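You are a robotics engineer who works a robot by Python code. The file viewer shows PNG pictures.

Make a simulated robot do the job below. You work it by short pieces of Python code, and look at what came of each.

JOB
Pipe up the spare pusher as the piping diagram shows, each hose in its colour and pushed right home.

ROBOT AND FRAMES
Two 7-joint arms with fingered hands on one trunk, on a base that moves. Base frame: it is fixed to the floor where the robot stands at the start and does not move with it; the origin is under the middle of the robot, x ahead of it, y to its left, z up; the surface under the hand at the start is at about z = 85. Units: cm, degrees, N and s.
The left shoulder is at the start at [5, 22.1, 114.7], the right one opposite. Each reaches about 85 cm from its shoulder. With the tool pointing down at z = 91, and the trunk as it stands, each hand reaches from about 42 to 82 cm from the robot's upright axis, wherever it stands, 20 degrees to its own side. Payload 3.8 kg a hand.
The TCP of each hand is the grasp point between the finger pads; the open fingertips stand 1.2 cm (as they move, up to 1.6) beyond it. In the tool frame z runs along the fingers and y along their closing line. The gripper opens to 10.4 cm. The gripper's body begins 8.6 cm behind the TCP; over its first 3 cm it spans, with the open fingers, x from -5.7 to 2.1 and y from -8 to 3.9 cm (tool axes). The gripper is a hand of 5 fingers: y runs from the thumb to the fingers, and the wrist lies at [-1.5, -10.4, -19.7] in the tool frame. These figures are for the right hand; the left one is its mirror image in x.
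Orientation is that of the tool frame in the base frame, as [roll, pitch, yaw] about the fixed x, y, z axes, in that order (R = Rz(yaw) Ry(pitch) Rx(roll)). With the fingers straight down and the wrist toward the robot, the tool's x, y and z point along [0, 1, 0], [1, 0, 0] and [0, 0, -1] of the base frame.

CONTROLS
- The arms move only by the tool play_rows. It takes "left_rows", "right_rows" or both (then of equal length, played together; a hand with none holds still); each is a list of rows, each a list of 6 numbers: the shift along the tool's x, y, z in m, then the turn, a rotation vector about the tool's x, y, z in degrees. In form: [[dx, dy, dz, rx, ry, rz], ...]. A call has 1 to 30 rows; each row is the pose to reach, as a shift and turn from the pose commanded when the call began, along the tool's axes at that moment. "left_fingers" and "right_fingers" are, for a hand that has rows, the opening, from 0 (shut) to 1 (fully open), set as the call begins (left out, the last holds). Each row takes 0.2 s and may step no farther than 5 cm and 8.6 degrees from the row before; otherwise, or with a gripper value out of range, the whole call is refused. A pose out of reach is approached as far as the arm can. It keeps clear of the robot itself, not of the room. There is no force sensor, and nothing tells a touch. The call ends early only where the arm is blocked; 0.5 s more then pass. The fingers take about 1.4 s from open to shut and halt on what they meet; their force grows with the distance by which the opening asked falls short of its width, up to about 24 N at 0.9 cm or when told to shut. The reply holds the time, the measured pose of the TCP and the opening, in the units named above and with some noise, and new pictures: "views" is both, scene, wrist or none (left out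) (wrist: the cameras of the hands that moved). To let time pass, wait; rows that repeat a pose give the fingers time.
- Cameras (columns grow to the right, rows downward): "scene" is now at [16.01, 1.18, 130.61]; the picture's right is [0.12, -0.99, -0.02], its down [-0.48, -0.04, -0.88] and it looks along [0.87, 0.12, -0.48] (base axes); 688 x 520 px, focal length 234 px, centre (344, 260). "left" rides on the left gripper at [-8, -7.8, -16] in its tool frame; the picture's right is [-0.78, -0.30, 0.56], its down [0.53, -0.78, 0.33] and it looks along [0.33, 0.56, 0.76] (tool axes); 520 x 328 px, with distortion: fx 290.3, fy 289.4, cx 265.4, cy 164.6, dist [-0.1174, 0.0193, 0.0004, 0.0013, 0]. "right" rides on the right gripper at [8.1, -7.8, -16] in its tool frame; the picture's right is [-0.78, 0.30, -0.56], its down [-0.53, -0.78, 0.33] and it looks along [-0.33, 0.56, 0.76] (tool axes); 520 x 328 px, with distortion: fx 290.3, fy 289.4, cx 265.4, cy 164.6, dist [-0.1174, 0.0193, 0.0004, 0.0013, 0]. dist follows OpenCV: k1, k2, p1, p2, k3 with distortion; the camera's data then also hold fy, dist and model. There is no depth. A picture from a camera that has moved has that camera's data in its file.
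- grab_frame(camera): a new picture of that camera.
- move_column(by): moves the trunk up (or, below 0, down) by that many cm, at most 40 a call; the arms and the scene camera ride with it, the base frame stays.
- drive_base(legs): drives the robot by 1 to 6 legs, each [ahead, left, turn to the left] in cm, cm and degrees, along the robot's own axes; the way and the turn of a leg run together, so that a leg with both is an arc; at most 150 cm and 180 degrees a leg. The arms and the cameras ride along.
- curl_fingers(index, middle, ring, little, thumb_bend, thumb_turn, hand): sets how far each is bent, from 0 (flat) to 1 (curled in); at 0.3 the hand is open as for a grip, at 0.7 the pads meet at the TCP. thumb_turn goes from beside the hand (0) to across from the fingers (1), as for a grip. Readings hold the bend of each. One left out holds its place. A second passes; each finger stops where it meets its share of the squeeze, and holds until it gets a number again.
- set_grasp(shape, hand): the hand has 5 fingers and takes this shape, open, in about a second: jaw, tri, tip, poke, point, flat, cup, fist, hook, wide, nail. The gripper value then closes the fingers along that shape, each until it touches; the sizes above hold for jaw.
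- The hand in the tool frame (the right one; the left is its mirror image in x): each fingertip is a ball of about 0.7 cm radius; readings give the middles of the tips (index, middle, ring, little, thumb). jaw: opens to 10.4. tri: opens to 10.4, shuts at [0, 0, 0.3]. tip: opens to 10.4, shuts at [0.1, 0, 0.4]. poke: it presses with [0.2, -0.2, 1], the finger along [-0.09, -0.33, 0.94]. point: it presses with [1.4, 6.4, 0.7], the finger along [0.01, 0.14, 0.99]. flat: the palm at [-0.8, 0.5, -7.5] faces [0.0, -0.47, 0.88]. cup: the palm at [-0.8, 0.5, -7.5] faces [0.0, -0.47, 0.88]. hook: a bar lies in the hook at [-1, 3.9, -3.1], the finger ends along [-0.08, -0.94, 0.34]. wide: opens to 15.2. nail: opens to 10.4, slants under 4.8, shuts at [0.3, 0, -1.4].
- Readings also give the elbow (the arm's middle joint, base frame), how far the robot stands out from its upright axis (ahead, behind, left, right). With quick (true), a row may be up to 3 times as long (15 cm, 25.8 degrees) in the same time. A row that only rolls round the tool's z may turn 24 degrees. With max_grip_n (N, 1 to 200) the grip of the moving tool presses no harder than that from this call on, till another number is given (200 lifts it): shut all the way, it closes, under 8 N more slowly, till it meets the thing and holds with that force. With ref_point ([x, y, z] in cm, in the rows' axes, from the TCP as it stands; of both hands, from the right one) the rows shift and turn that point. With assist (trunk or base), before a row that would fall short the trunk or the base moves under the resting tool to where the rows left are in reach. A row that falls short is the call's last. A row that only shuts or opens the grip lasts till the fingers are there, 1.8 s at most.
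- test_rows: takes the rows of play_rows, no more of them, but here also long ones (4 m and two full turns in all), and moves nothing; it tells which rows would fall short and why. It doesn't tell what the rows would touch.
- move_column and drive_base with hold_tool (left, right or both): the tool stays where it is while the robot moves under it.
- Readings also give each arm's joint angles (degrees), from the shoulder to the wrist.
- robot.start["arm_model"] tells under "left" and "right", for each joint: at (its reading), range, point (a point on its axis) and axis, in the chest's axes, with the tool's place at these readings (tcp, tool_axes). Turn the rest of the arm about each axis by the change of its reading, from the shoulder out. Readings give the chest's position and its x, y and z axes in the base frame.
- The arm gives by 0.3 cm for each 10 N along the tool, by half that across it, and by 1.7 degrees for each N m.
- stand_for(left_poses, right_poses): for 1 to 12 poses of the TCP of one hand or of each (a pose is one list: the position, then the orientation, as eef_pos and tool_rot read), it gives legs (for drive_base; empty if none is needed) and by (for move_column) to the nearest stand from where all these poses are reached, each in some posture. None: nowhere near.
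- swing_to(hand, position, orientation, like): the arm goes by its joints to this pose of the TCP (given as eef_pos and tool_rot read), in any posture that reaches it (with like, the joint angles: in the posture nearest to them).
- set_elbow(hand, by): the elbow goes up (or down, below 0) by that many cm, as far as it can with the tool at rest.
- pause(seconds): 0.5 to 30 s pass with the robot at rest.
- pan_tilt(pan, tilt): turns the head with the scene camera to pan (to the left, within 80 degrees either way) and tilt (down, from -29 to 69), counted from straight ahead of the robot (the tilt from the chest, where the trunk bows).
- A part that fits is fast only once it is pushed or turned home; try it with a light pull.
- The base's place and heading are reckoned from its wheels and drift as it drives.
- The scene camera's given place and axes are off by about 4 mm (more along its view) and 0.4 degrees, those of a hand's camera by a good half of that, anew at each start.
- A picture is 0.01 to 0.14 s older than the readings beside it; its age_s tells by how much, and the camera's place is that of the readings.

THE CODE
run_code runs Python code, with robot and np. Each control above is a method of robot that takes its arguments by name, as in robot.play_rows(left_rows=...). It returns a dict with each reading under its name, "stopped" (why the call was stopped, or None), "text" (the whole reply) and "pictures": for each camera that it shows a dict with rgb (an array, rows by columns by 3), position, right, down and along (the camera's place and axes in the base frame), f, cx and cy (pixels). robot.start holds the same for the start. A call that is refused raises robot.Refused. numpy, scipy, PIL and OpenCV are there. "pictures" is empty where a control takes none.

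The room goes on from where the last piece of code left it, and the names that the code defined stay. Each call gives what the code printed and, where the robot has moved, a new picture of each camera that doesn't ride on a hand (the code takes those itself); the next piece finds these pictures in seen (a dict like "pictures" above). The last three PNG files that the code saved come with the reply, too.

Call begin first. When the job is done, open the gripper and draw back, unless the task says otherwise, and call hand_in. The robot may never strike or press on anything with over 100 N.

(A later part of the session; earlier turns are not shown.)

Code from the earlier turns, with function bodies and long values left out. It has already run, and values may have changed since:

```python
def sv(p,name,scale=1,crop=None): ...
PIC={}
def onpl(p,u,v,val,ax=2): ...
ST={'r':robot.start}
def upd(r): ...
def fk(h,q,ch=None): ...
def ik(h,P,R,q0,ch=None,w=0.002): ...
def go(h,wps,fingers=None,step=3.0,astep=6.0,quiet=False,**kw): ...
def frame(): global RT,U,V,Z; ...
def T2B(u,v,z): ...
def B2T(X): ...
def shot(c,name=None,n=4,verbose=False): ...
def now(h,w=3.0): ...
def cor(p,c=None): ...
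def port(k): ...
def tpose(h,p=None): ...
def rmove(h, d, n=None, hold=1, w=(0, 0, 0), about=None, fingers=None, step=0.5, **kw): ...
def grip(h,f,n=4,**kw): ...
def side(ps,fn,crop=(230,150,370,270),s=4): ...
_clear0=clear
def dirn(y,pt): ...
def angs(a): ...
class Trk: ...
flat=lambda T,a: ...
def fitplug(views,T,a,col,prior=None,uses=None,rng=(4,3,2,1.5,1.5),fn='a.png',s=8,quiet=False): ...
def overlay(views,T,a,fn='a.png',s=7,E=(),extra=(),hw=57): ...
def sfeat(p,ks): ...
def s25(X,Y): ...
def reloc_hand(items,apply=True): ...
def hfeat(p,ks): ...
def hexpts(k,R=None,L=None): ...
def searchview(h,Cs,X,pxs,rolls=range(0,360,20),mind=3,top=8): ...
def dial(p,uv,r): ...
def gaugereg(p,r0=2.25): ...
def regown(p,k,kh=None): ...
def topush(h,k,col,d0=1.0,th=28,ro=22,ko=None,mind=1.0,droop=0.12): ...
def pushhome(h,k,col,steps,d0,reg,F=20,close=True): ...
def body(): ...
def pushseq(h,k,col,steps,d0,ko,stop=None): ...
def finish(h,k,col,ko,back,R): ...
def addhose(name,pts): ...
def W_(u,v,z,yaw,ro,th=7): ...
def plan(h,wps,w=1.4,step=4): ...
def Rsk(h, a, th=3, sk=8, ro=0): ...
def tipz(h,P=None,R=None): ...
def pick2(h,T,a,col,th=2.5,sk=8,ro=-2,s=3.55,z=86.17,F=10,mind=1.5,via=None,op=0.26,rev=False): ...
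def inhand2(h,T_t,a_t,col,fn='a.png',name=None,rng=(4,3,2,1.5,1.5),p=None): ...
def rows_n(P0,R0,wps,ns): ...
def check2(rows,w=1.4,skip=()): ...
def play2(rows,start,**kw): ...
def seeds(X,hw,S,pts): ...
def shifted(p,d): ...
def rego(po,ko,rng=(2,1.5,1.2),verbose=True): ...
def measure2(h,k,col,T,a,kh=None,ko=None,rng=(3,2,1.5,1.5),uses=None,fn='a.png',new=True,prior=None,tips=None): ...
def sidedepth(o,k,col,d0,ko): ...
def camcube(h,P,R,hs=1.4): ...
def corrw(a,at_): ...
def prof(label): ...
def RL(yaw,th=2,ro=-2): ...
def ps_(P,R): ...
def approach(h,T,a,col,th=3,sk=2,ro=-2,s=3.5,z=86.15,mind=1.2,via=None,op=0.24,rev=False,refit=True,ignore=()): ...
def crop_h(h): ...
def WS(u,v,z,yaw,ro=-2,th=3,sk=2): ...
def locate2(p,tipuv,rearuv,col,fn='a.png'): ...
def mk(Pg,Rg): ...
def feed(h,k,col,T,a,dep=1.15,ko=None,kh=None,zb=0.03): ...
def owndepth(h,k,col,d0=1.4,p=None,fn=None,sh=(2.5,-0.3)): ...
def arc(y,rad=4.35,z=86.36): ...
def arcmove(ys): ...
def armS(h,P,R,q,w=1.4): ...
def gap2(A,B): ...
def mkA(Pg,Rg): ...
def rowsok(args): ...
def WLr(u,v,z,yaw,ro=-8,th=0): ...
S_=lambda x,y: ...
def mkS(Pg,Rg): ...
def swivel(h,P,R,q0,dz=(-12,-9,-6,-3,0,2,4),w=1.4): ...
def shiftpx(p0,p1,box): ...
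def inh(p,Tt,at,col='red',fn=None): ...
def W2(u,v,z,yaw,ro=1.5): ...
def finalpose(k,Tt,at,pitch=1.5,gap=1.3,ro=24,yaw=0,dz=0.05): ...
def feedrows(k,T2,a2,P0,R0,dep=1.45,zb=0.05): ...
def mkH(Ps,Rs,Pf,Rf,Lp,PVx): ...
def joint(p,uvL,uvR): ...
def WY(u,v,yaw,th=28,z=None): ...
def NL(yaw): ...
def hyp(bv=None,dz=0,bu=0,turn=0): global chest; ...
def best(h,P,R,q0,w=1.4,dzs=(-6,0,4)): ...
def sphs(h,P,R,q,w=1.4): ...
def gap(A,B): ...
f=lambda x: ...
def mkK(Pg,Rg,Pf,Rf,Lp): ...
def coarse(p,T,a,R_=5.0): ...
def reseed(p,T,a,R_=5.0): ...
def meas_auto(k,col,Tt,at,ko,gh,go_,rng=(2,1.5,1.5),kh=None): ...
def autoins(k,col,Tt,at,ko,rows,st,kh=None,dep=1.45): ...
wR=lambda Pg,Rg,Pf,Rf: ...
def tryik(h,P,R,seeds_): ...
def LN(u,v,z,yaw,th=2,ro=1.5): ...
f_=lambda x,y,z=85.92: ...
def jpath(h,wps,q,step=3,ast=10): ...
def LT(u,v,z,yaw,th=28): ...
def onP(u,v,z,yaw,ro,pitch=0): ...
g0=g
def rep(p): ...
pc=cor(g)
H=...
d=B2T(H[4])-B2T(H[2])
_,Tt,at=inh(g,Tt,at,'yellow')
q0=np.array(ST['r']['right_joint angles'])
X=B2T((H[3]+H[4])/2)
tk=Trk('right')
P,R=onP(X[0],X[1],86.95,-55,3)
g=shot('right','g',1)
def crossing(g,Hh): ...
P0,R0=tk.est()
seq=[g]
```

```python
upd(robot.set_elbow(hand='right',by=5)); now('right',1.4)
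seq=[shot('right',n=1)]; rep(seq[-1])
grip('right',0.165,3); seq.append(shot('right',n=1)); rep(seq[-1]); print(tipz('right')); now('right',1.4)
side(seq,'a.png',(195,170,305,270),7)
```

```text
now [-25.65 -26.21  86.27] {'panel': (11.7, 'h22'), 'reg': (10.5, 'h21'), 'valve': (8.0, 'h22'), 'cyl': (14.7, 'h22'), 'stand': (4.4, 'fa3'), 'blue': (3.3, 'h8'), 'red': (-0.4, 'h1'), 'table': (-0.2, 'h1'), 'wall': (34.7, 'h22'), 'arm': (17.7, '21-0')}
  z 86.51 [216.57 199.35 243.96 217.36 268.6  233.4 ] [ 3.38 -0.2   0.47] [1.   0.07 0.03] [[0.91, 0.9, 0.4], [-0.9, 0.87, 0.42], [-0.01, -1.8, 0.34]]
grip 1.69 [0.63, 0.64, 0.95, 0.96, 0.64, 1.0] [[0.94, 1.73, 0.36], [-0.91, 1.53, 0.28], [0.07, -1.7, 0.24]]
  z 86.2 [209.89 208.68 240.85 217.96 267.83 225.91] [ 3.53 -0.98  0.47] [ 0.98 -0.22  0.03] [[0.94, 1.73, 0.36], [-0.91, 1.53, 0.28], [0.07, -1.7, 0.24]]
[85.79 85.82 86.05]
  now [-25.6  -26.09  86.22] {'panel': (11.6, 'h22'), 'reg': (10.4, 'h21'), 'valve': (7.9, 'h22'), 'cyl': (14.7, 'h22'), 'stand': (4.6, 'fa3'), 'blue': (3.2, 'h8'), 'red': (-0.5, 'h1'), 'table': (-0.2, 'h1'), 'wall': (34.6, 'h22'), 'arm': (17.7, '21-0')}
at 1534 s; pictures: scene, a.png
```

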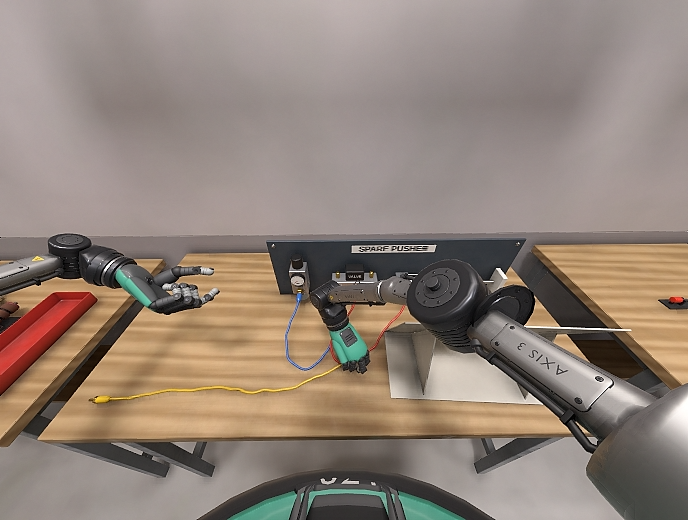

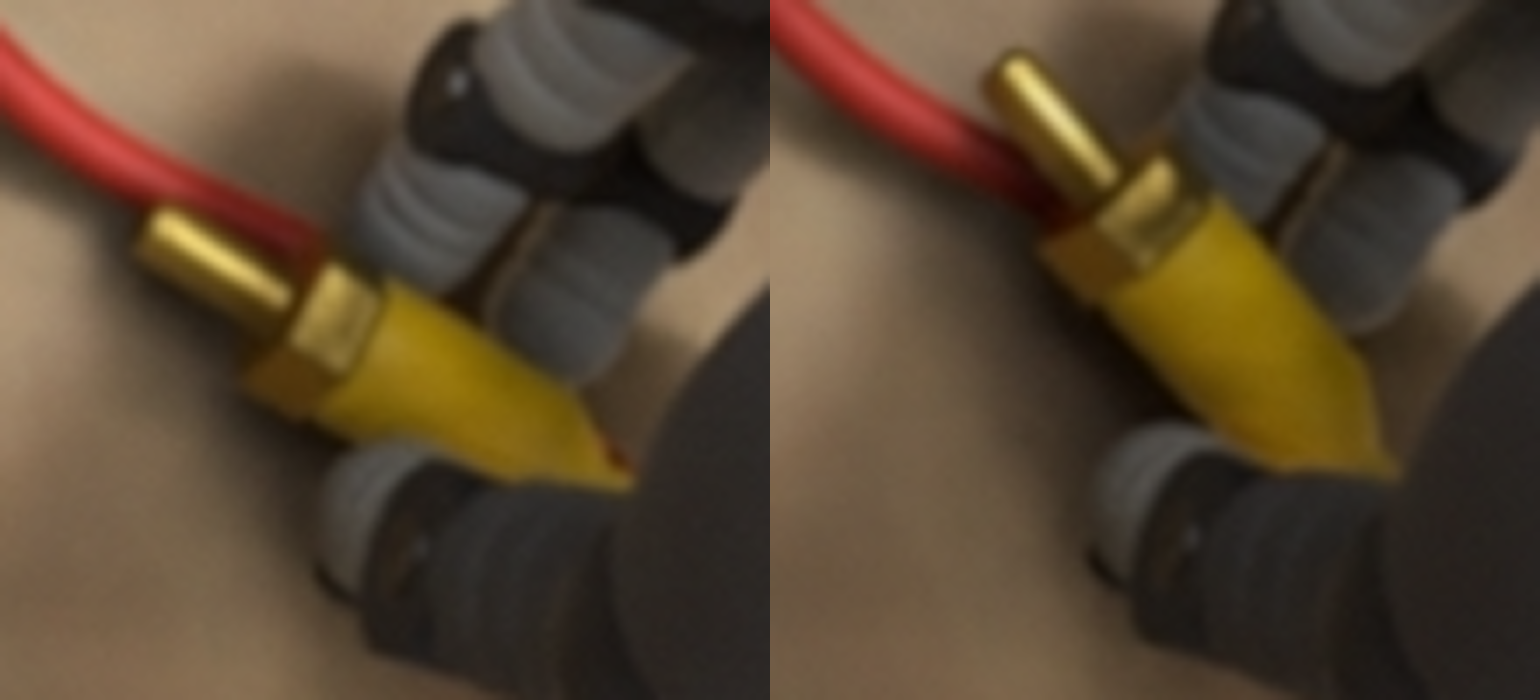

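```python
Xp=T2B(-24.8,-27.2,86.4)
Cs=[(-40,-2,96),(-44,-6,97),(-34,2,97),(-20,2,100),(-12,-2,103),(-46,-12,98),(-42,0,100),(-16,4,101)]
res=searchview('left',Cs,Xp,[(400,130),(400,230),(260,80),(130,100)],rolls=range(0,360,30),mind=3,top=25)
```

```text
(-42, 0, 100) (400, 130) 240 0.7 [-36.86 -18.82 100.37] [ 23.7   71.45 -81.14 131.31 -37.04  -2.7  -52.72] ('arm', 6.7, '0-16')
(-42, 0, 100) (400, 230) 210 0.7 [-36.76 -18.69  97.99] [  77.08   64.74 -128.26  127.18  -13.93    5.58  -30.61] ('arm', 6.4, '2-16')
(-42, 0, 100) (400, 230) 240 0.7 [-39.13 -18.58  94.77] [  10.02   65.54  -64.79  130.25 -129.68   25.5    36.34] ('table', 6.4, 'h5')
(-42, 0, 100) (400, 130) 270 0.7 [-40.23 -19.17  96.8 ] [  34.61   68.6  -101.22  128.08  -58.18  -12.57  -63.73] ('table', 6.2, 'h5')
(-34, 2, 97) (400, 130) 240 0.4 [-36.11 -17.39  96.51] [ 35.24  67.9  -90.28 114.43 -20.32  19.8  -91.32] ('table', 5.9, 'h5')
(-20, 2, 100) (400, 130) 210 -0.5 [-30.78 -14.07  97.5 ] [ 59.94  58.19 -99.71  92.44 -36.15  55.47 -79.25] ('arm', 5.7, '2-19')
(-42, 0, 100) (400, 230) 90 0.7 [-26.45 -10.66  94.98] [  46.59   60.58 -104.33   91.47   50.44   50.59   20.64] ('blue', 5.7, 'h7')
(-42, 0, 100) (260, 80) 300 0.7 [-36.77 -18.8   99.59] [ -37.56   29.86  -20.65  115.62  -45.45   19.74 -138.32] ('arm', 5.7, '0-16')
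(-42, 0, 100) (400, 130) 210 0.7 [-32.62 -16.99 102.06] [ 24.63  72.87 -73.97 128.93  -1.57   5.21 -52.89] ('arm', 5.5, '0-18')
(-34, 2, 97) (400, 230) 210 0.4 [-35.25 -17.29  94.29] [  66.52   62.52 -116.91  114.05  -38.38   21.87  -34.75] ('arm', 5.4, '2-16')
(-42, 0, 100) (400, 230) 180 0.7 [-33.42 -17.53  99.89] [  65.     68.42 -111.6   119.22   -0.75   22.41  -16.28] ('arm', 5.4, '2-18')
(-42, 0, 100) (130, 100) 240 0.7 [-24.72  -8.87  98.1 ] [ 39.13  56.82 -95.36 123.63 -30.9  -59.86 -46.15] ('arm', 4.9, '13-18')
(-20, 2, 100) (400, 230) 180 -0.5 [-29.86 -14.18  95.31] [  71.13   52.05 -108.12   91.77  -45.94   59.23  -39.41] ('arm', 4.8, '2-18')
(-16, 4, 101) (400, 130) 210 -0.6 [-29.3   -9.53  96.43] [  58.92   55.02  -97.1    79.3   -37.62   67.03 -101.81] ('blue', 4.8, 'h5')
(-12, -2, 103) (400, 130) 180 -0.9 [-27.35 -12.65  97.34] [ 66.11  45.14 -99.65  73.27 -44.46  74.31 -93.54] ('reg', 4.7, 'h22')
(-42, 0, 100) (400, 130) 120 0.7 [-25.39  -8.6   94.43] [  50.86   68.16 -102.44  103.08   49.5    29.23   -5.51] ('blue', 4.7, 'h2')
(-46, -12, 98) (400, 130) 270 0.3 [-35.8  -28.56  96.4 ] [ 29.75  39.98 -97.41 121.2  -35.57 -46.82 -64.26] ('arm', 4.6, '0-15')
(-42, 0, 100) (260, 80) 180 0.7 [-25.73  -9.3   94.55] [ 53.33  68.07 -98.66 120.8    2.42 -17.32 -12.35] ('arm', 4.6, '13-20')
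(-16, 4, 101) (400, 230) 150 -0.6 [-26.88 -11.91  97.93] [  74.08   45.95 -107.23   77.51  -38.71   77.31  -35.49] ('arm', 4.6, '2-20')
(-16, 4, 101) (400, 230) 180 -0.6 [-27.94 -10.03  94.55] [  69.59   53.09 -105.7    85.21  -49.61   63.62  -61.37] ('blue', 4.6, 'h3')
(-42, 0, 100) (260, 80) 270 0.7 [-32.83 -17.17 101.33] [ 30.85  62.2  -98.18 124.64 -74.21 -39.65 -46.35] ('arm', 4.5, '0-18')
(-44, -6, 97) (400, 130) 270 0.7 [-38.53 -24.64  95.14] [ 28.65  53.02 -98.83 121.89 -51.23 -28.48 -65.89] ('table', 4.4, 'h5')
(-34, 2, 97) (400, 130) 210 0.4 [-32.23 -17.27  99.53] [ 48.64  67.91 -97.51 114.25 -10.33  25.1  -63.89] ('arm', 4.2, '0-18')
(-42, 0, 100) (260, 80) 210 0.7 [-26.45 -11.69  98.42] [ 44.57  67.44 -94.48 127.79 -23.26 -28.72 -21.98] ('arm', 4.2, '1-20')
(-42, 0, 100) (130, 100) 300 0.7 [-31.1  -15.74 103.78] [ 26.31  52.45 -96.62 111.02 -91.59 -62.45 -60.06] ('arm', 4.2, '0-20')
at 1534 s; pictures: none, as the robot has not moved
```

```python
grip('right',0,6,max_grip_n=4); seq=[shot('right',n=1)]; print(tipz('right'))
grip('right',0,3,max_grip_n=8); seq.append(shot('right',n=1))
rmove('right',[0,0,1.2],step=0.6); seq.append(shot('right',n=1)); now('right',1.4)
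side([g0]+seq,'a.png',(200,165,300,265),4.5); print(np.array(ST['r']['right_fingertips'])[[0,1,4]].tolist())
```

```text
grip 0.76 [0.67, 0.69, 1.0, 1.0, 0.68, 1.0] [[0.82, 1.11, 0.4], [-0.81, 0.85, 0.35], [-0.01, -0.71, 0.17]]
[85.75 85.76 86.04]
grip 0.5 [0.68, 0.7, 1.0, 1.0, 0.72, 1.0] [[0.89, 1.0, 0.43], [-0.91, 0.71, 0.37], [0.0, -0.54, 0.07]]
rmove right asked [0.  0.  1.2] got [ 0.01 -0.08  1.3 ] rot [-0.02 -0.06  0.06] at [-25.68 -26.14  87.47] w 0.5
  now [-25.63 -26.07  87.33] {'panel': (11.7, 'h22'), 'reg': (10.6, 'h21'), 'valve': (8.5, 'h22'), 'cyl': (15.3, 'h22'), 'stand': (4.9, 'fa4'), 'blue': (3.8, 'h7'), 'red': (-0.5, 'h1'), 'table': (0.9, 'h1'), 'wall': (34.7, 'h22'), 'arm': (17.3, '21-0')}
[[0.89, 1.0, 0.43], [-0.91, 0.71, 0.37], [0.0, -0.54, 0.07]]
at 1537 s; pictures: scene, a.png
```

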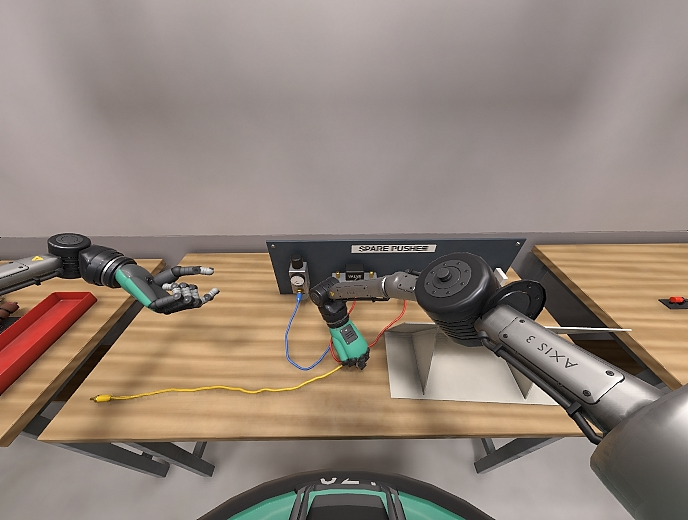

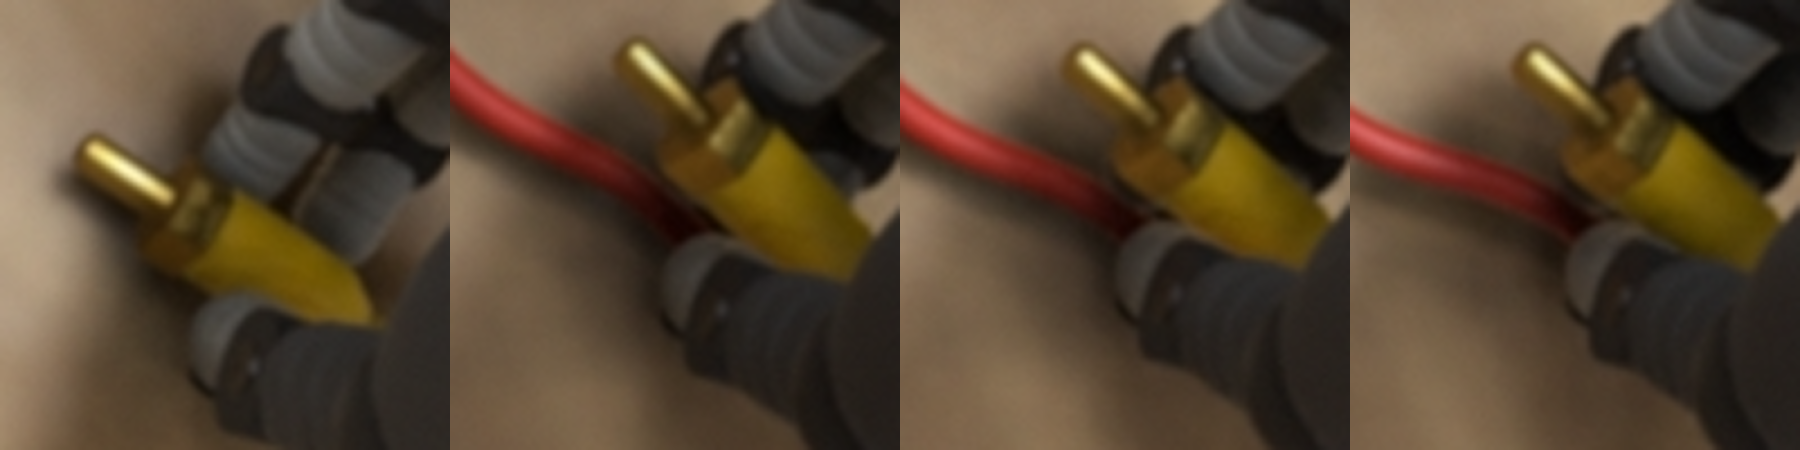

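```python
seq=[shot('right',n=1)]
grip('right',0.095,4); seq.append(shot('right',n=1))
rmove('right',[0,0,0.8],step=0.4); seq.append(shot('right',n=1)); now('right',1.4)
side(seq,'a.png',(190,155,310,275),5); print(np.array(ST['r']['right_fingertips'])[[0,1,4]].tolist())
```

```text
grip 1.17 [0.66, 0.66, 0.95, 0.96, 0.65, 1.0] [[0.94, 1.21, 0.44], [-0.86, 1.22, 0.37], [0.06, -1.3, 0.35]]
rmove right asked [0.  0.  0.8] got [0.04 0.1  0.88] rot [-0.05  0.04  0.06] at [-25.65 -26.03  88.33] w 1.17
  now [-25.56 -26.09  88.17] {'panel': (11.6, 'h22'), 'reg': (10.8, 'h21'), 'valve': (8.8, 'h22'), 'cyl': (15.6, 'h22'), 'stand': (5.2, 'fa4'), 'blue': (4.1, 'h7'), 'red': (0.2, 'h1'), 'table': (1.7, 'h1'), 'wall': (34.6, 'h22'), 'arm': (17.1, '21-0')}
[[0.94, 1.21, 0.44], [-0.86, 1.22, 0.37], [0.06, -1.3, 0.35]]
at 1540 s; pictures: scene, a.png
```

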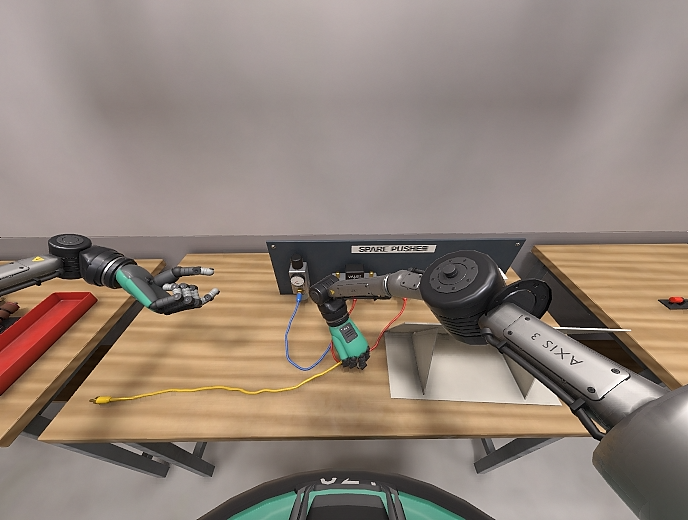

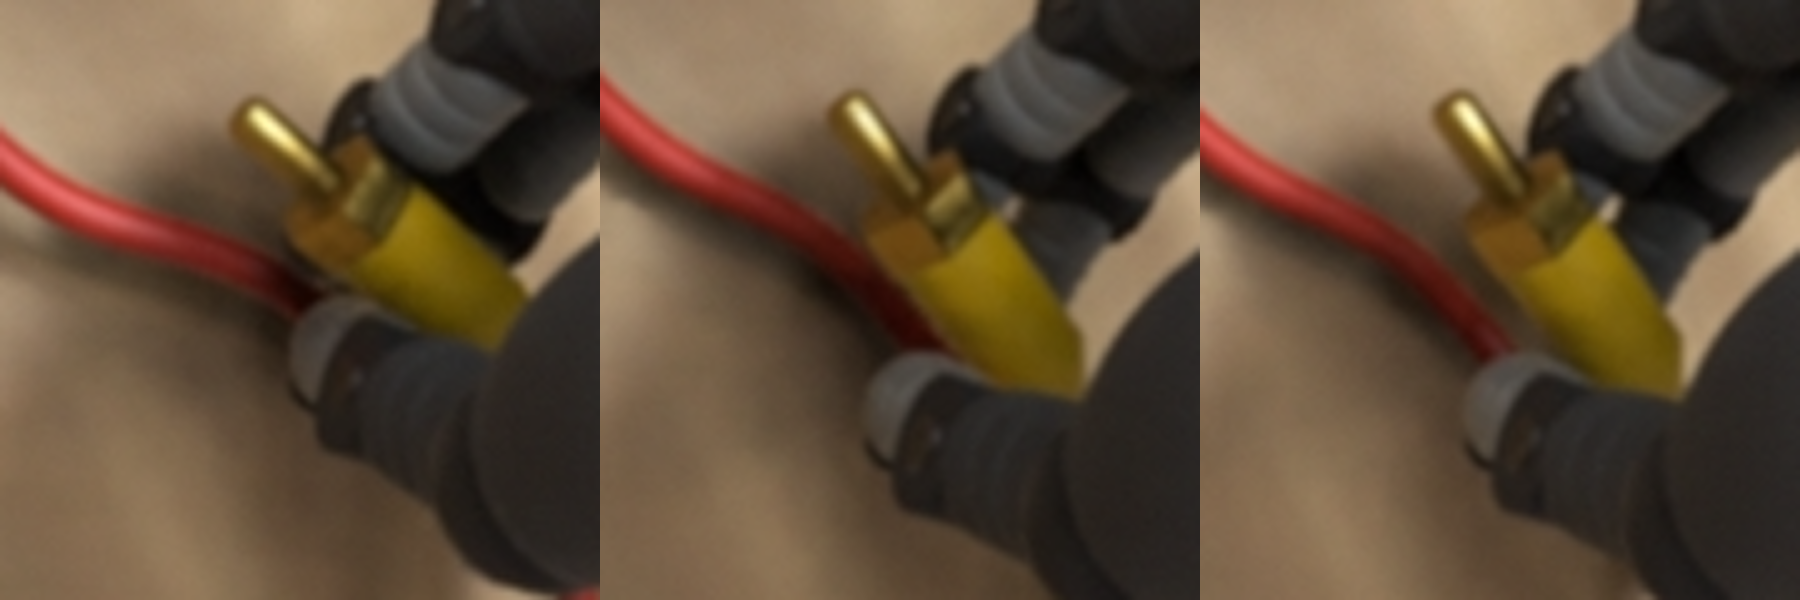

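```python
seq=[]
grip('right',0,5,max_grip_n=4); seq.append(shot('right',n=1))
grip('right',0,5,max_grip_n=10); seq.append(shot('right',n=1))
grip('right',0,10); seq.append(shot('right',n=1)); now('right',1.4)
side(seq,'a.png',(200,145,320,265),5)
```

```text
grip 0.27 [0.7, 0.71, 0.99, 1.0, 0.68, 1.0] [[0.98, 0.68, 0.34], [-0.82, 0.49, 0.3], [-0.01, -0.68, 0.1]]
grip 0.2 [0.71, 0.71, 1.0, 1.0, 0.72, 1.0] [[0.78, 0.52, 0.2], [-0.95, 0.32, 0.22], [0.1, -0.4, 0.12]]
grip 0.2 [0.71, 0.71, 1.0, 1.0, 0.72, 1.0] [[0.78, 0.52, 0.2], [-0.95, 0.32, 0.22], [0.1, -0.4, 0.12]]
  now [-25.55 -26.09  88.17] {'panel': (11.6, 'h22'), 'reg': (10.8, 'h21'), 'valve': (8.8, 'h22'), 'cyl': (15.6, 'h22'), 'stand': (5.2, 'fa4'), 'blue': (4.1, 'h7'), 'red': (0.1, 'h1'), 'table': (1.7, 'h1'), 'wall': (34.6, 'h22'), 'arm': (17.1, '21-0')}
at 1544 s; pictures: scene, a.png
```

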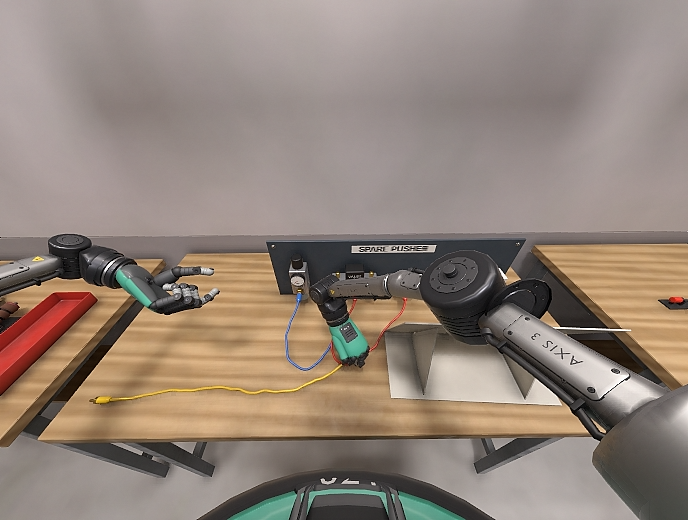

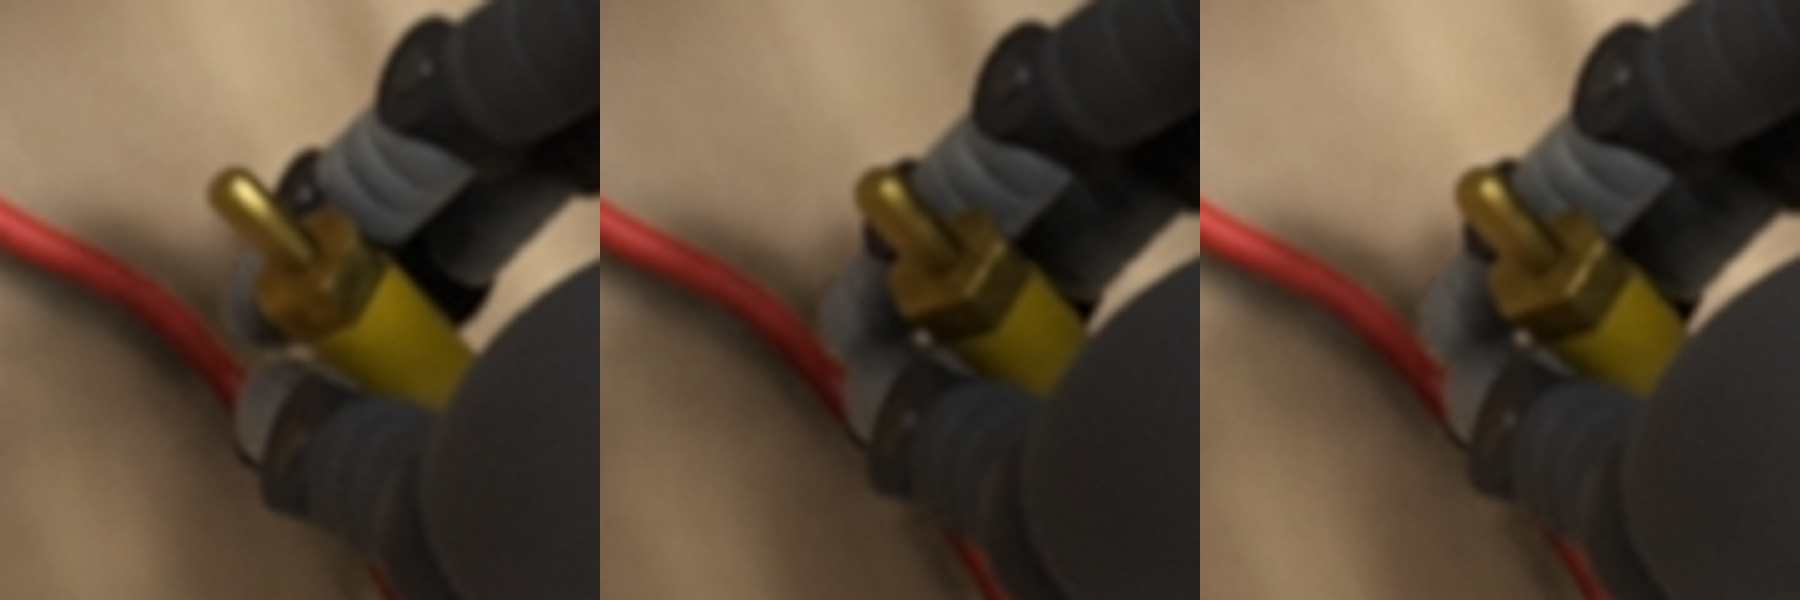

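```python
r=go('right',[W2(-29,-25,88.6,-58,2),W2(-33.5,-23.6,88.0,-64,1.5),W2(-33.5,-23.6,86.5,-64,1.5)],step=1.0,astep=3); now('right',1.4)
seq=[shot('right',n=1)]
grip('right',0.10,3); seq.append(shot('right',n=1))
grip('right',0.19,3); seq.append(shot('right',n=1)); now('right',1.4)
side(seq,'a.png',(190,150,320,280),4.5)
```

```text
right pos [52.73, -24.9, 86.56] rot [-178.7, -2.0, -55.9] w 0.2 q [69.2, -1.2, -115.1, 62.5, -77.7, 88.5, 36.3] elb [50.22, -43.65, 123.46] t 1547.0
  now [-33.69 -23.6   86.56] {'panel': (19.7, 'h22'), 'reg': (15.9, 'h21'), 'valve': (15.7, 'h22'), 'cyl': (20.9, 'h22'), 'stand': (3.1, 'fa4'), 'blue': (6.7, 'h8'), 'red': (4.1, 'h7'), 'table': (0.1, 'h1'), 'wall': (42.7, 'h22'), 'arm': (15.4, '21-0')}
grip 1.15 [0.66, 0.66, 0.95, 0.96, 0.66, 1.0] [[0.75, 1.22, 0.48], [-0.96, 1.27, 0.26], [0.11, -1.21, 0.32]]
grip 2.0 [0.63, 0.63, 0.95, 0.96, 0.63, 1.0] [[0.81, 1.63, 0.41], [-0.94, 1.71, 0.35], [-0.02, -1.77, 0.37]]
  now [-33.57 -23.66  86.55] {'panel': (19.6, 'h22'), 'reg': (15.8, 'h21'), 'valve': (15.6, 'h22'), 'cyl': (20.8, 'h22'), 'stand': (3.1, 'fa4'), 'blue': (6.7, 'h8'), 'red': (4.0, 'h7'), 'table': (0.1, 'h1'), 'wall': (42.6, 'h22'), 'arm': (15.4, '21-0')}
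at 1549 s; pictures: scene, a.png
```

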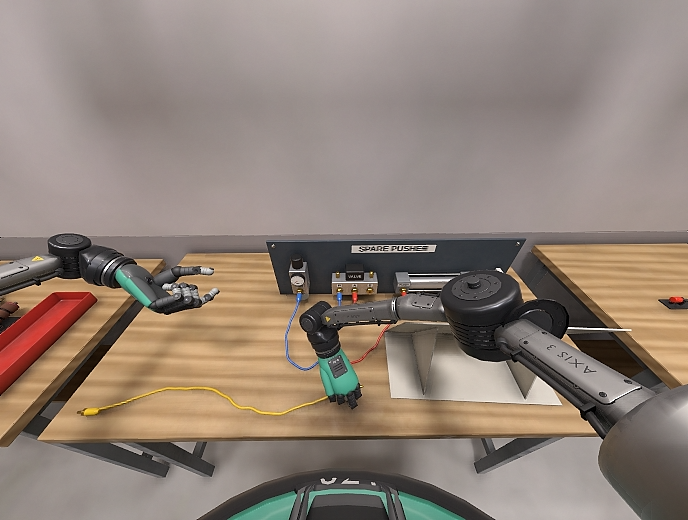

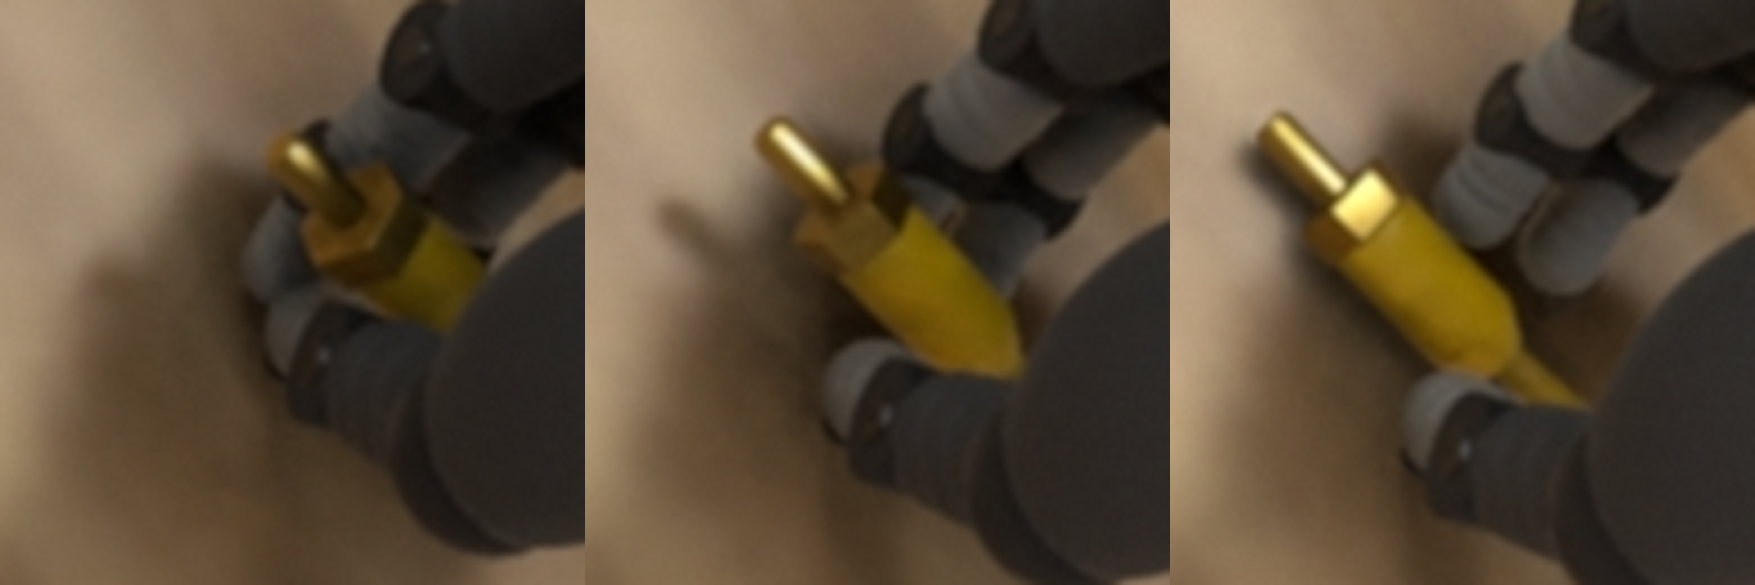

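```python
k='BACK'; Tt0,at0=np.array([3.35,-0.01,0.45]),np.array([1,0,0.04]); at0/=np.linalg.norm(at0)
Tm,am,ok,qh,qo,P,R=meas_auto(k,'yellow',Tt0,at0,[k],PIC['gh'],PIC['go'])
T_t,a_t=R.T@(Tm-P),R.T@am; print('in tool',T_t,a_t)
rows=feedrows(k,Tm,am,P,R,1.45)
for Pr,Rr in rows: print(RT.T@(Pr+Rr@T_t-port(k)),np.round(angs(Rr@a_t),1))
P2,R2=tpose('right',PIC['gh2']); print('actual end',RT.T@(P2+R2@T_t-port(k)),angs(R2@a_t))
overlay([qh,qo],Tm,am,'a.png')
```

```text
port offset px [ 0.04 -0.59] grow 0.14 n 45 mad 0.22
port offset px [ 0.06 -0.11] grow 0.12 n 46 mad 0.14
coarse [ 1.  -3.5] 0.105 [-1.5  2.5] 0.099 tri [-0.83 -0.19  0.08] [0.08 0.08]
plug tip [ -6.66 -65.2   92.62] yaw,pitch [-5.47  5.75] n [50, 47] sd [0.02 0.01 0.03 0.39 0.69]
seed [-0.85  0.05 -0.14] [-0.3  0.3] fit [-0.78 -0.23  0.12] [-5.5  5.8]
in tool [3.76 0.23 0.16] [ 1.    0.04 -0.08]
[-0.69 -0.12  0.08] [-3.2  4.3]
[-0.6   0.    0.05] [-1.   2.8]
[-0.6   0.    0.05] [-1.   2.8]
[-0.41  0.    0.05] [-1.   2.8]
[-0.23  0.    0.05] [-1.   2.8]
[-0.04  0.    0.05] [-1.   2.8]
[0.15 0.   0.05] [-1.   2.8]
[0.33 0.   0.05] [-1.   2.8]
[0.52 0.   0.05] [-1.   2.8]
[0.7  0.   0.05] [-1.   2.8]
[0.89 0.   0.05] [-1.   2.8]
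[1.08 0.   0.05] [-1.   2.8]
[1.26 0.   0.05] [-1.   2.8]
[1.45 0.   0.05] [-1.   2.8]
[1.45 0.   0.05] [-1.   2.8]
actual end [1.38 0.08 0.02] (np.float64(-0.8393562754924877), np.float64(3.08470671482508))
at 1549 s; pictures: a.png
```

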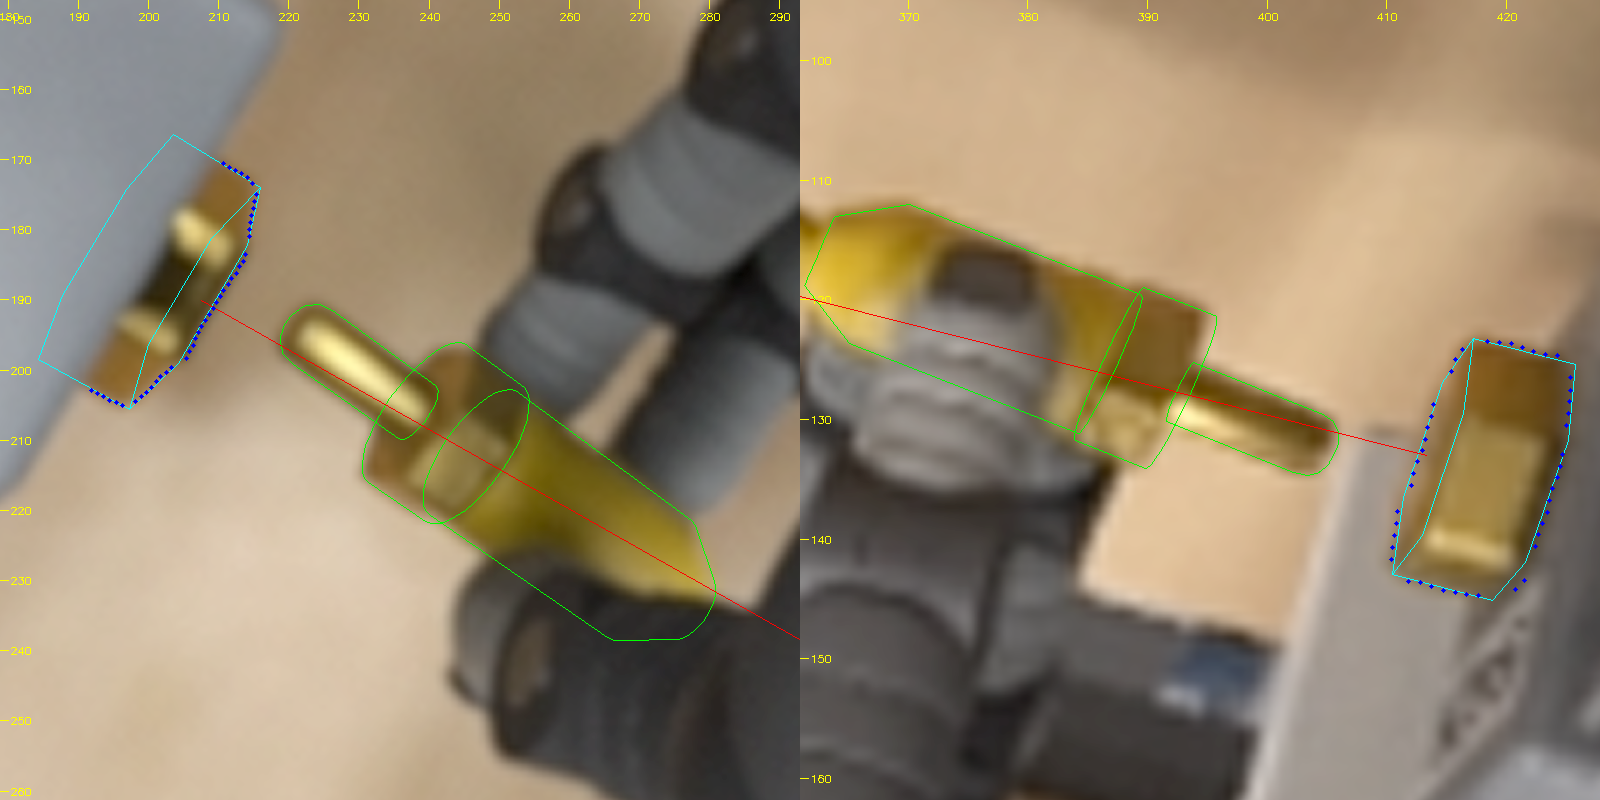

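```python
grip('right',0.24,2); rmove('right',[0,0,1.6],step=0.8); upd(robot.set_elbow(hand='right',by=3)); upd(robot.pause(seconds=0.5))
g=shot('right','g',1); pc=cor(g); sv(g,'b.png',5,(170,150,330,290))
s0=seq[-1]; T=onpl(cor(s0),190+(1272-1170)/4.5-0.4,150+122/4.5-0.4,85.92); r_=onpl(cor(s0),190+(1510-1170)/4.5-0.4,150+362/4.5-0.4,85.92); a=(T-r_)/np.linalg.norm(T-r_); print(B2T(T),angs(a))
T=reseed(pc,T,a); T[2]=85.92
T,a=fitplug([pc],T,a,'yellow',flat,rng=(3,2,1.5,1.5)); now('right',2.5)
```

```text
grip 2.44 [0.61, 0.61, 0.95, 0.96, 0.61, 1.0] [[0.8, 1.88, 0.45], [-0.76, 1.92, 0.37], [-0.04, -2.13, 0.23]]
rmove right asked [0.  0.  1.6] got [-0.05  0.01  1.54] rot [0.07 0.06 0.09] at [-33.6  -23.52  88.15] w 2.44
[-32.62 -27.82  85.92] (np.float64(-78.30198549660918), np.float64(0.0))
  coarse [-2. -1.] 0.112
plug tip [-32.55 -28.02  85.93] yaw,pitch [-78.93  -0.1 ] n [47] sd [0.04 0.02 0.06 0.51 0.57]
  now [-33.49 -23.64  88.05] {'panel': (19.5, 'h22'), 'reg': (16.0, 'h21'), 'valve': (16.0, 'h22'), 'cyl': (21.3, 'h22'), 'stand': (5.1, 'fa4'), 'blue': (7.0, 'h7'), 'red': (4.3, 'h7'), 'table': (1.6, 'h1'), 'wall': (42.5, 'h22'), 'arm': (14.8, '21-1')}
at 1555 s; pictures: scene, b.png, a.png
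```

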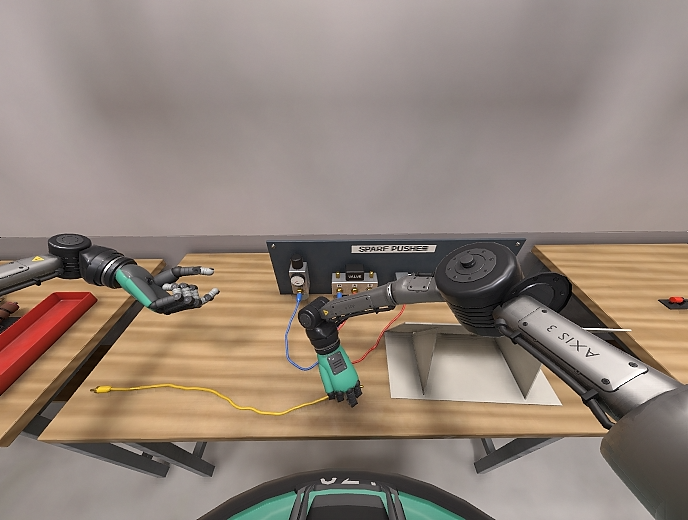

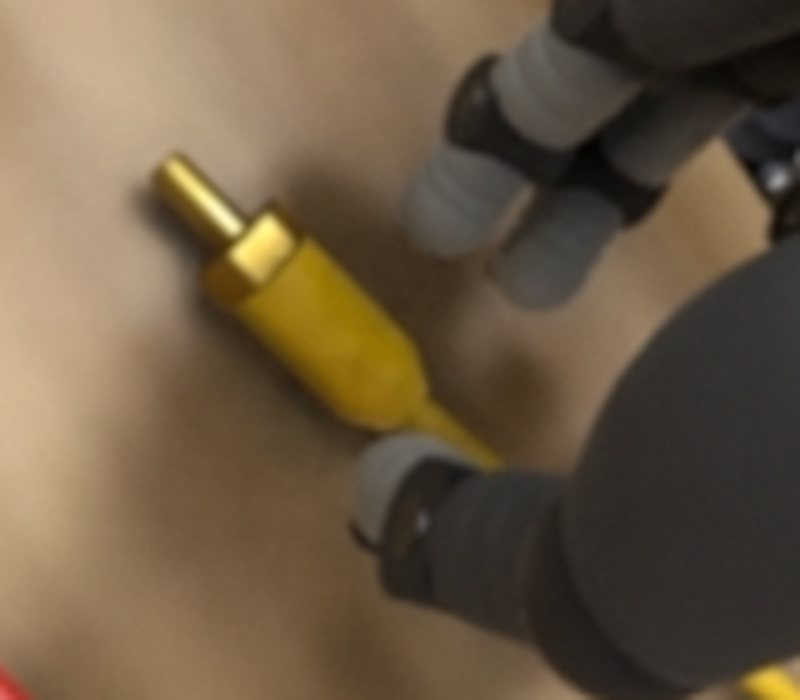

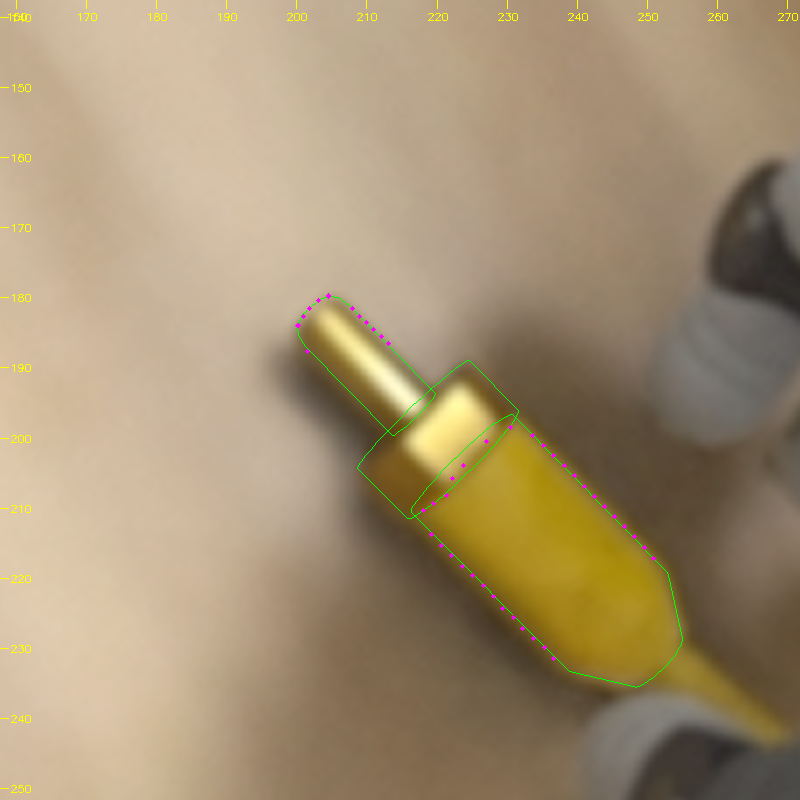

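```python
c=B2T(T-3.35*a); tk=Trk('right'); tk.to(*W2(c[0],c[1],86.22,-75)); print(tipz('right')); now('right',2.5)
grip('right',0,7,max_grip_n=6); rmove('right',[0,0,-0.12]); print(tipz('right'))
g=shot('right','g',1); pc=cor(g); P,R=tpose('right',g)
T=reseed(pc,P+R@np.array([3.35,0,0.45]),R@np.array([1,0,0.03])); T[2]=85.92
T,a=fitplug([pc],T,dirn(-77,0),'yellow',flat,rng=(3,2,1.5,1.5),fn=None); Tt,at=R.T@(T-P),R.T@a; print(Tt,at)
LOG=[g]
def trk(tag=''):
    p=shot('right',n=1); LOG.append(p); px,T1,a1=inh(p,Tt,at,'yellow'); print(tag,ST['r']['time'],px,T1[:2],round(a1[1],3),ST['r']['right_gripper_width'],np.array(ST['r']['right_fingertips'])[[0,1,4],1:].ravel())
trk('6N')
grip('right',0,3,max_grip_n=13); trk('13N'); now('right',2.5); side(LOG[-2:],'a.png',(200,165,300,265),7)
```

```text
to [-33.19 -24.73  86.22] meas-target [-0.    0.06  0.02] [-0.1  -0.07  0.12] [-0.24  0.25  0.17] w 2.44
[85.78 85.8  86.05]
  now [-33.29 -24.8   86.34] {'panel': (18.6, 'h21'), 'reg': (15.3, 'h21'), 'valve': (15.2, 'h21'), 'cyl': (19.5, 'h22'), 'stand': (1.7, 'fa4'), 'blue': (6.9, 'h8'), 'red': (2.6, 'h7'), 'table': (-0.1, 'h1'), 'wall': (41.6, 'h21'), 'arm': (17.9, '21-0')}
grip 1.2 [0.65, 0.66, 1.0, 1.0, 0.65, 1.0] [[0.76, 1.37, 0.47], [-0.88, 1.3, 0.29], [-0.01, -1.31, 0.33]]
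rmove right asked [ 0.    0.   -0.12] got [ 0.01  0.03 -0.03] rot [-0.   -0.01  0.01] at [-33.16 -24.65  86.22] w 1.1
[85.76 85.86 85.91]
  coarse [ 0.5 -1. ] 0.109
plug tip [-32.26 -27.91  85.92] yaw,pitch [-75.19   0.  ] n [43] sd [0.04 0.02 0.06 0.53 0.57]
[3.36 0.11 0.42] [1.   0.04 0.04]
6N 1558.9 [219.   195.3  246.51 212.61 271.2  228.  ] [3.36 0.11] 0.042 1.1 [ 1.28  0.46  1.3   0.29 -1.31  0.33]
grip 0.94 [0.65, 0.67, 1.0, 1.0, 0.67, 1.0] [[0.8, 1.15, 0.37], [-0.89, 1.22, 0.32], [-0.06, -1.26, 0.28]]
13N 1559.6 [219.4  195.64 246.88 212.92 271.54 228.28] [3.32 0.1 ] 0.042 0.94 [ 1.15  0.37  1.22  0.32 -1.26  0.28]
  now [-33.24 -24.81  86.32] {'panel': (18.6, 'h21'), 'reg': (15.3, 'h21'), 'valve': (15.2, 'h21'), 'cyl': (19.4, 'h22'), 'stand': (1.7, 'fa4'), 'blue': (6.9, 'h8'), 'red': (2.6, 'h7'), 'table': (-0.1, 'h1'), 'wall': (41.6, 'h21'), 'arm': (17.9, '21-0')}
at 1560 s; pictures: scene, a.png
```

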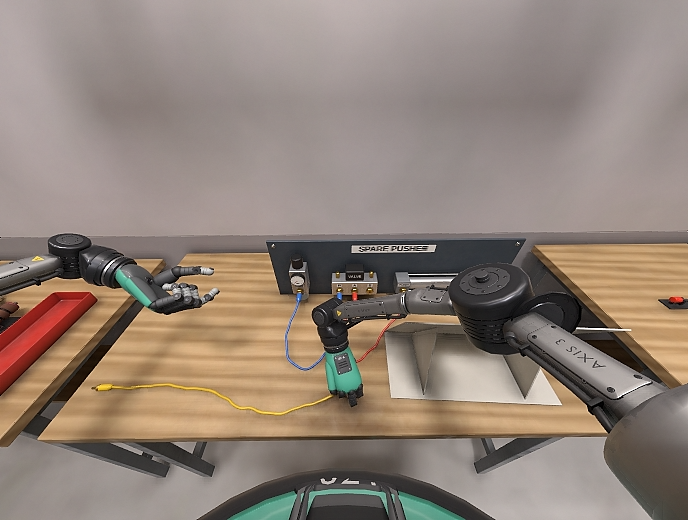

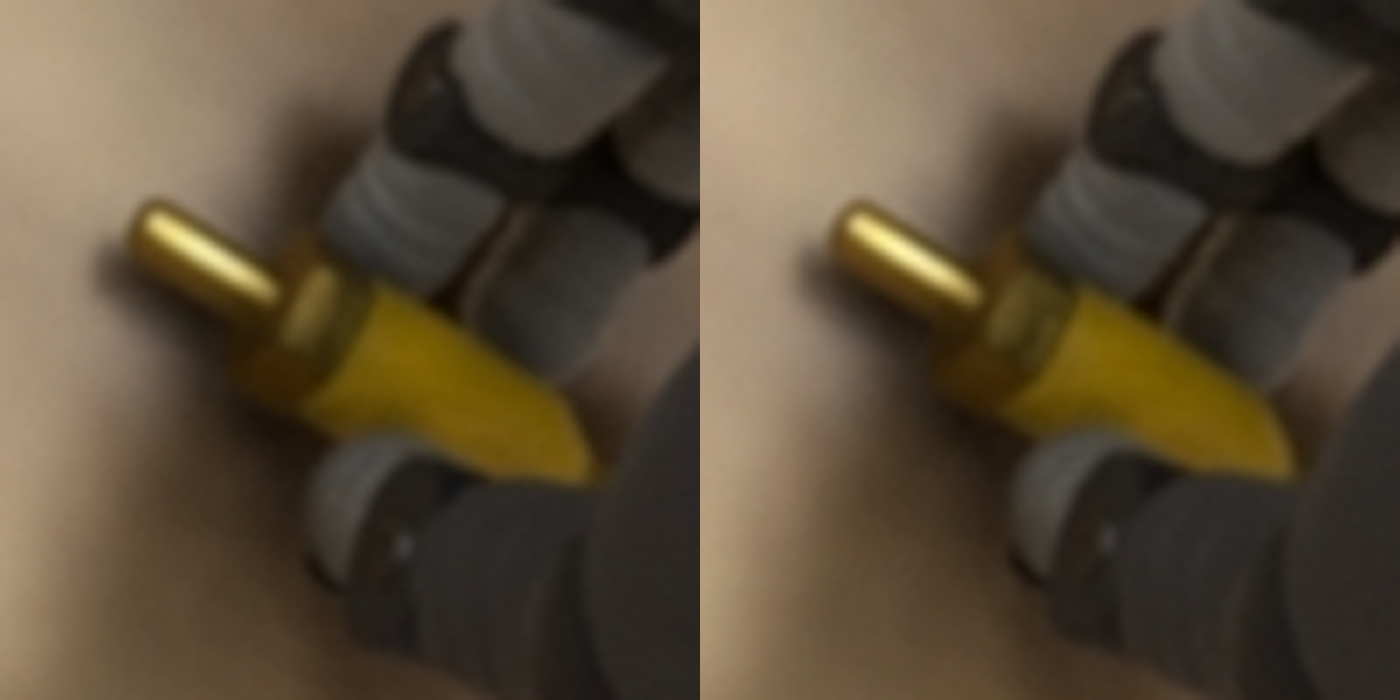

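```python
rmove('right',[0,0,1.2],step=0.6,hold=0); trk('lift1')
r=go('right',[W2(-32.5,-22,89.5,-50,8)],step=1.0,astep=5,quiet=True); trk('turn')
for i in range(5):
    upd(robot.pause(seconds=1.0)); trk('wait')
side(LOG[1::2],'a.png',(200,165,300,265),4); now('right',2.5)
```

```text
rmove right asked [0.  0.  1.2] got [-0.11 -0.09  1.08] rot [ 0.06  0.06 -0.11] at [-33.26 -24.77  87.3 ] w 0.86
lift1 1560.4 [218.98 195.86 246.61 212.93 271.39 228.07] [3.34 0.08] 0.034 0.86 [ 1.29  0.44  1.22  0.44 -1.18  0.34]
turn 1562.6 [218.99 195.99 246.48 213.34 271.15 228.75] [3.34 0.07] 0.044 0.9 [ 1.19  0.42  1.24  0.24 -1.3   0.25]
wait 1563.6 [219.   195.95 246.48 213.27 271.14 228.66] [3.34 0.07] 0.042 0.9 [ 1.19  0.42  1.24  0.24 -1.3   0.25]
wait 1564.6 [219.03 195.94 246.5  213.28 271.15 228.68] [3.34 0.08] 0.043 0.9 [ 1.19  0.42  1.24  0.24 -1.3   0.25]
wait 1565.6 [219.02 195.95 246.5  213.31 271.16 228.72] [3.34 0.07] 0.044 0.9 [ 1.19  0.42  1.24  0.24 -1.3   0.25]
wait 1566.6 [219.15 196.42 246.76 213.45 271.5  228.55] [3.32 0.05] 0.032 0.96 [ 1.19  0.42  1.15  0.26 -1.3   0.25]
wait 1567.6 [219.12 196.41 246.73 213.45 271.47 228.57] [3.32 0.05] 0.033 0.96 [ 1.19  0.42  1.15  0.26 -1.3   0.25]
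  now [-32.53 -21.95  89.43] {'panel': (19.6, 'h22'), 'reg': (18.6, 'h21'), 'valve': (16.9, 'h22'), 'cyl': (24.1, 'h22'), 'stand': (6.0, 'fa4'), 'blue': (6.3, 'h2'), 'red': (5.3, 'h2'), 'table': (2.8, 'h1'), 'wall': (42.6, 'h22'), 'arm': (12.6, '21-1')}
at 1568 s; pictures: scene, a.png
```

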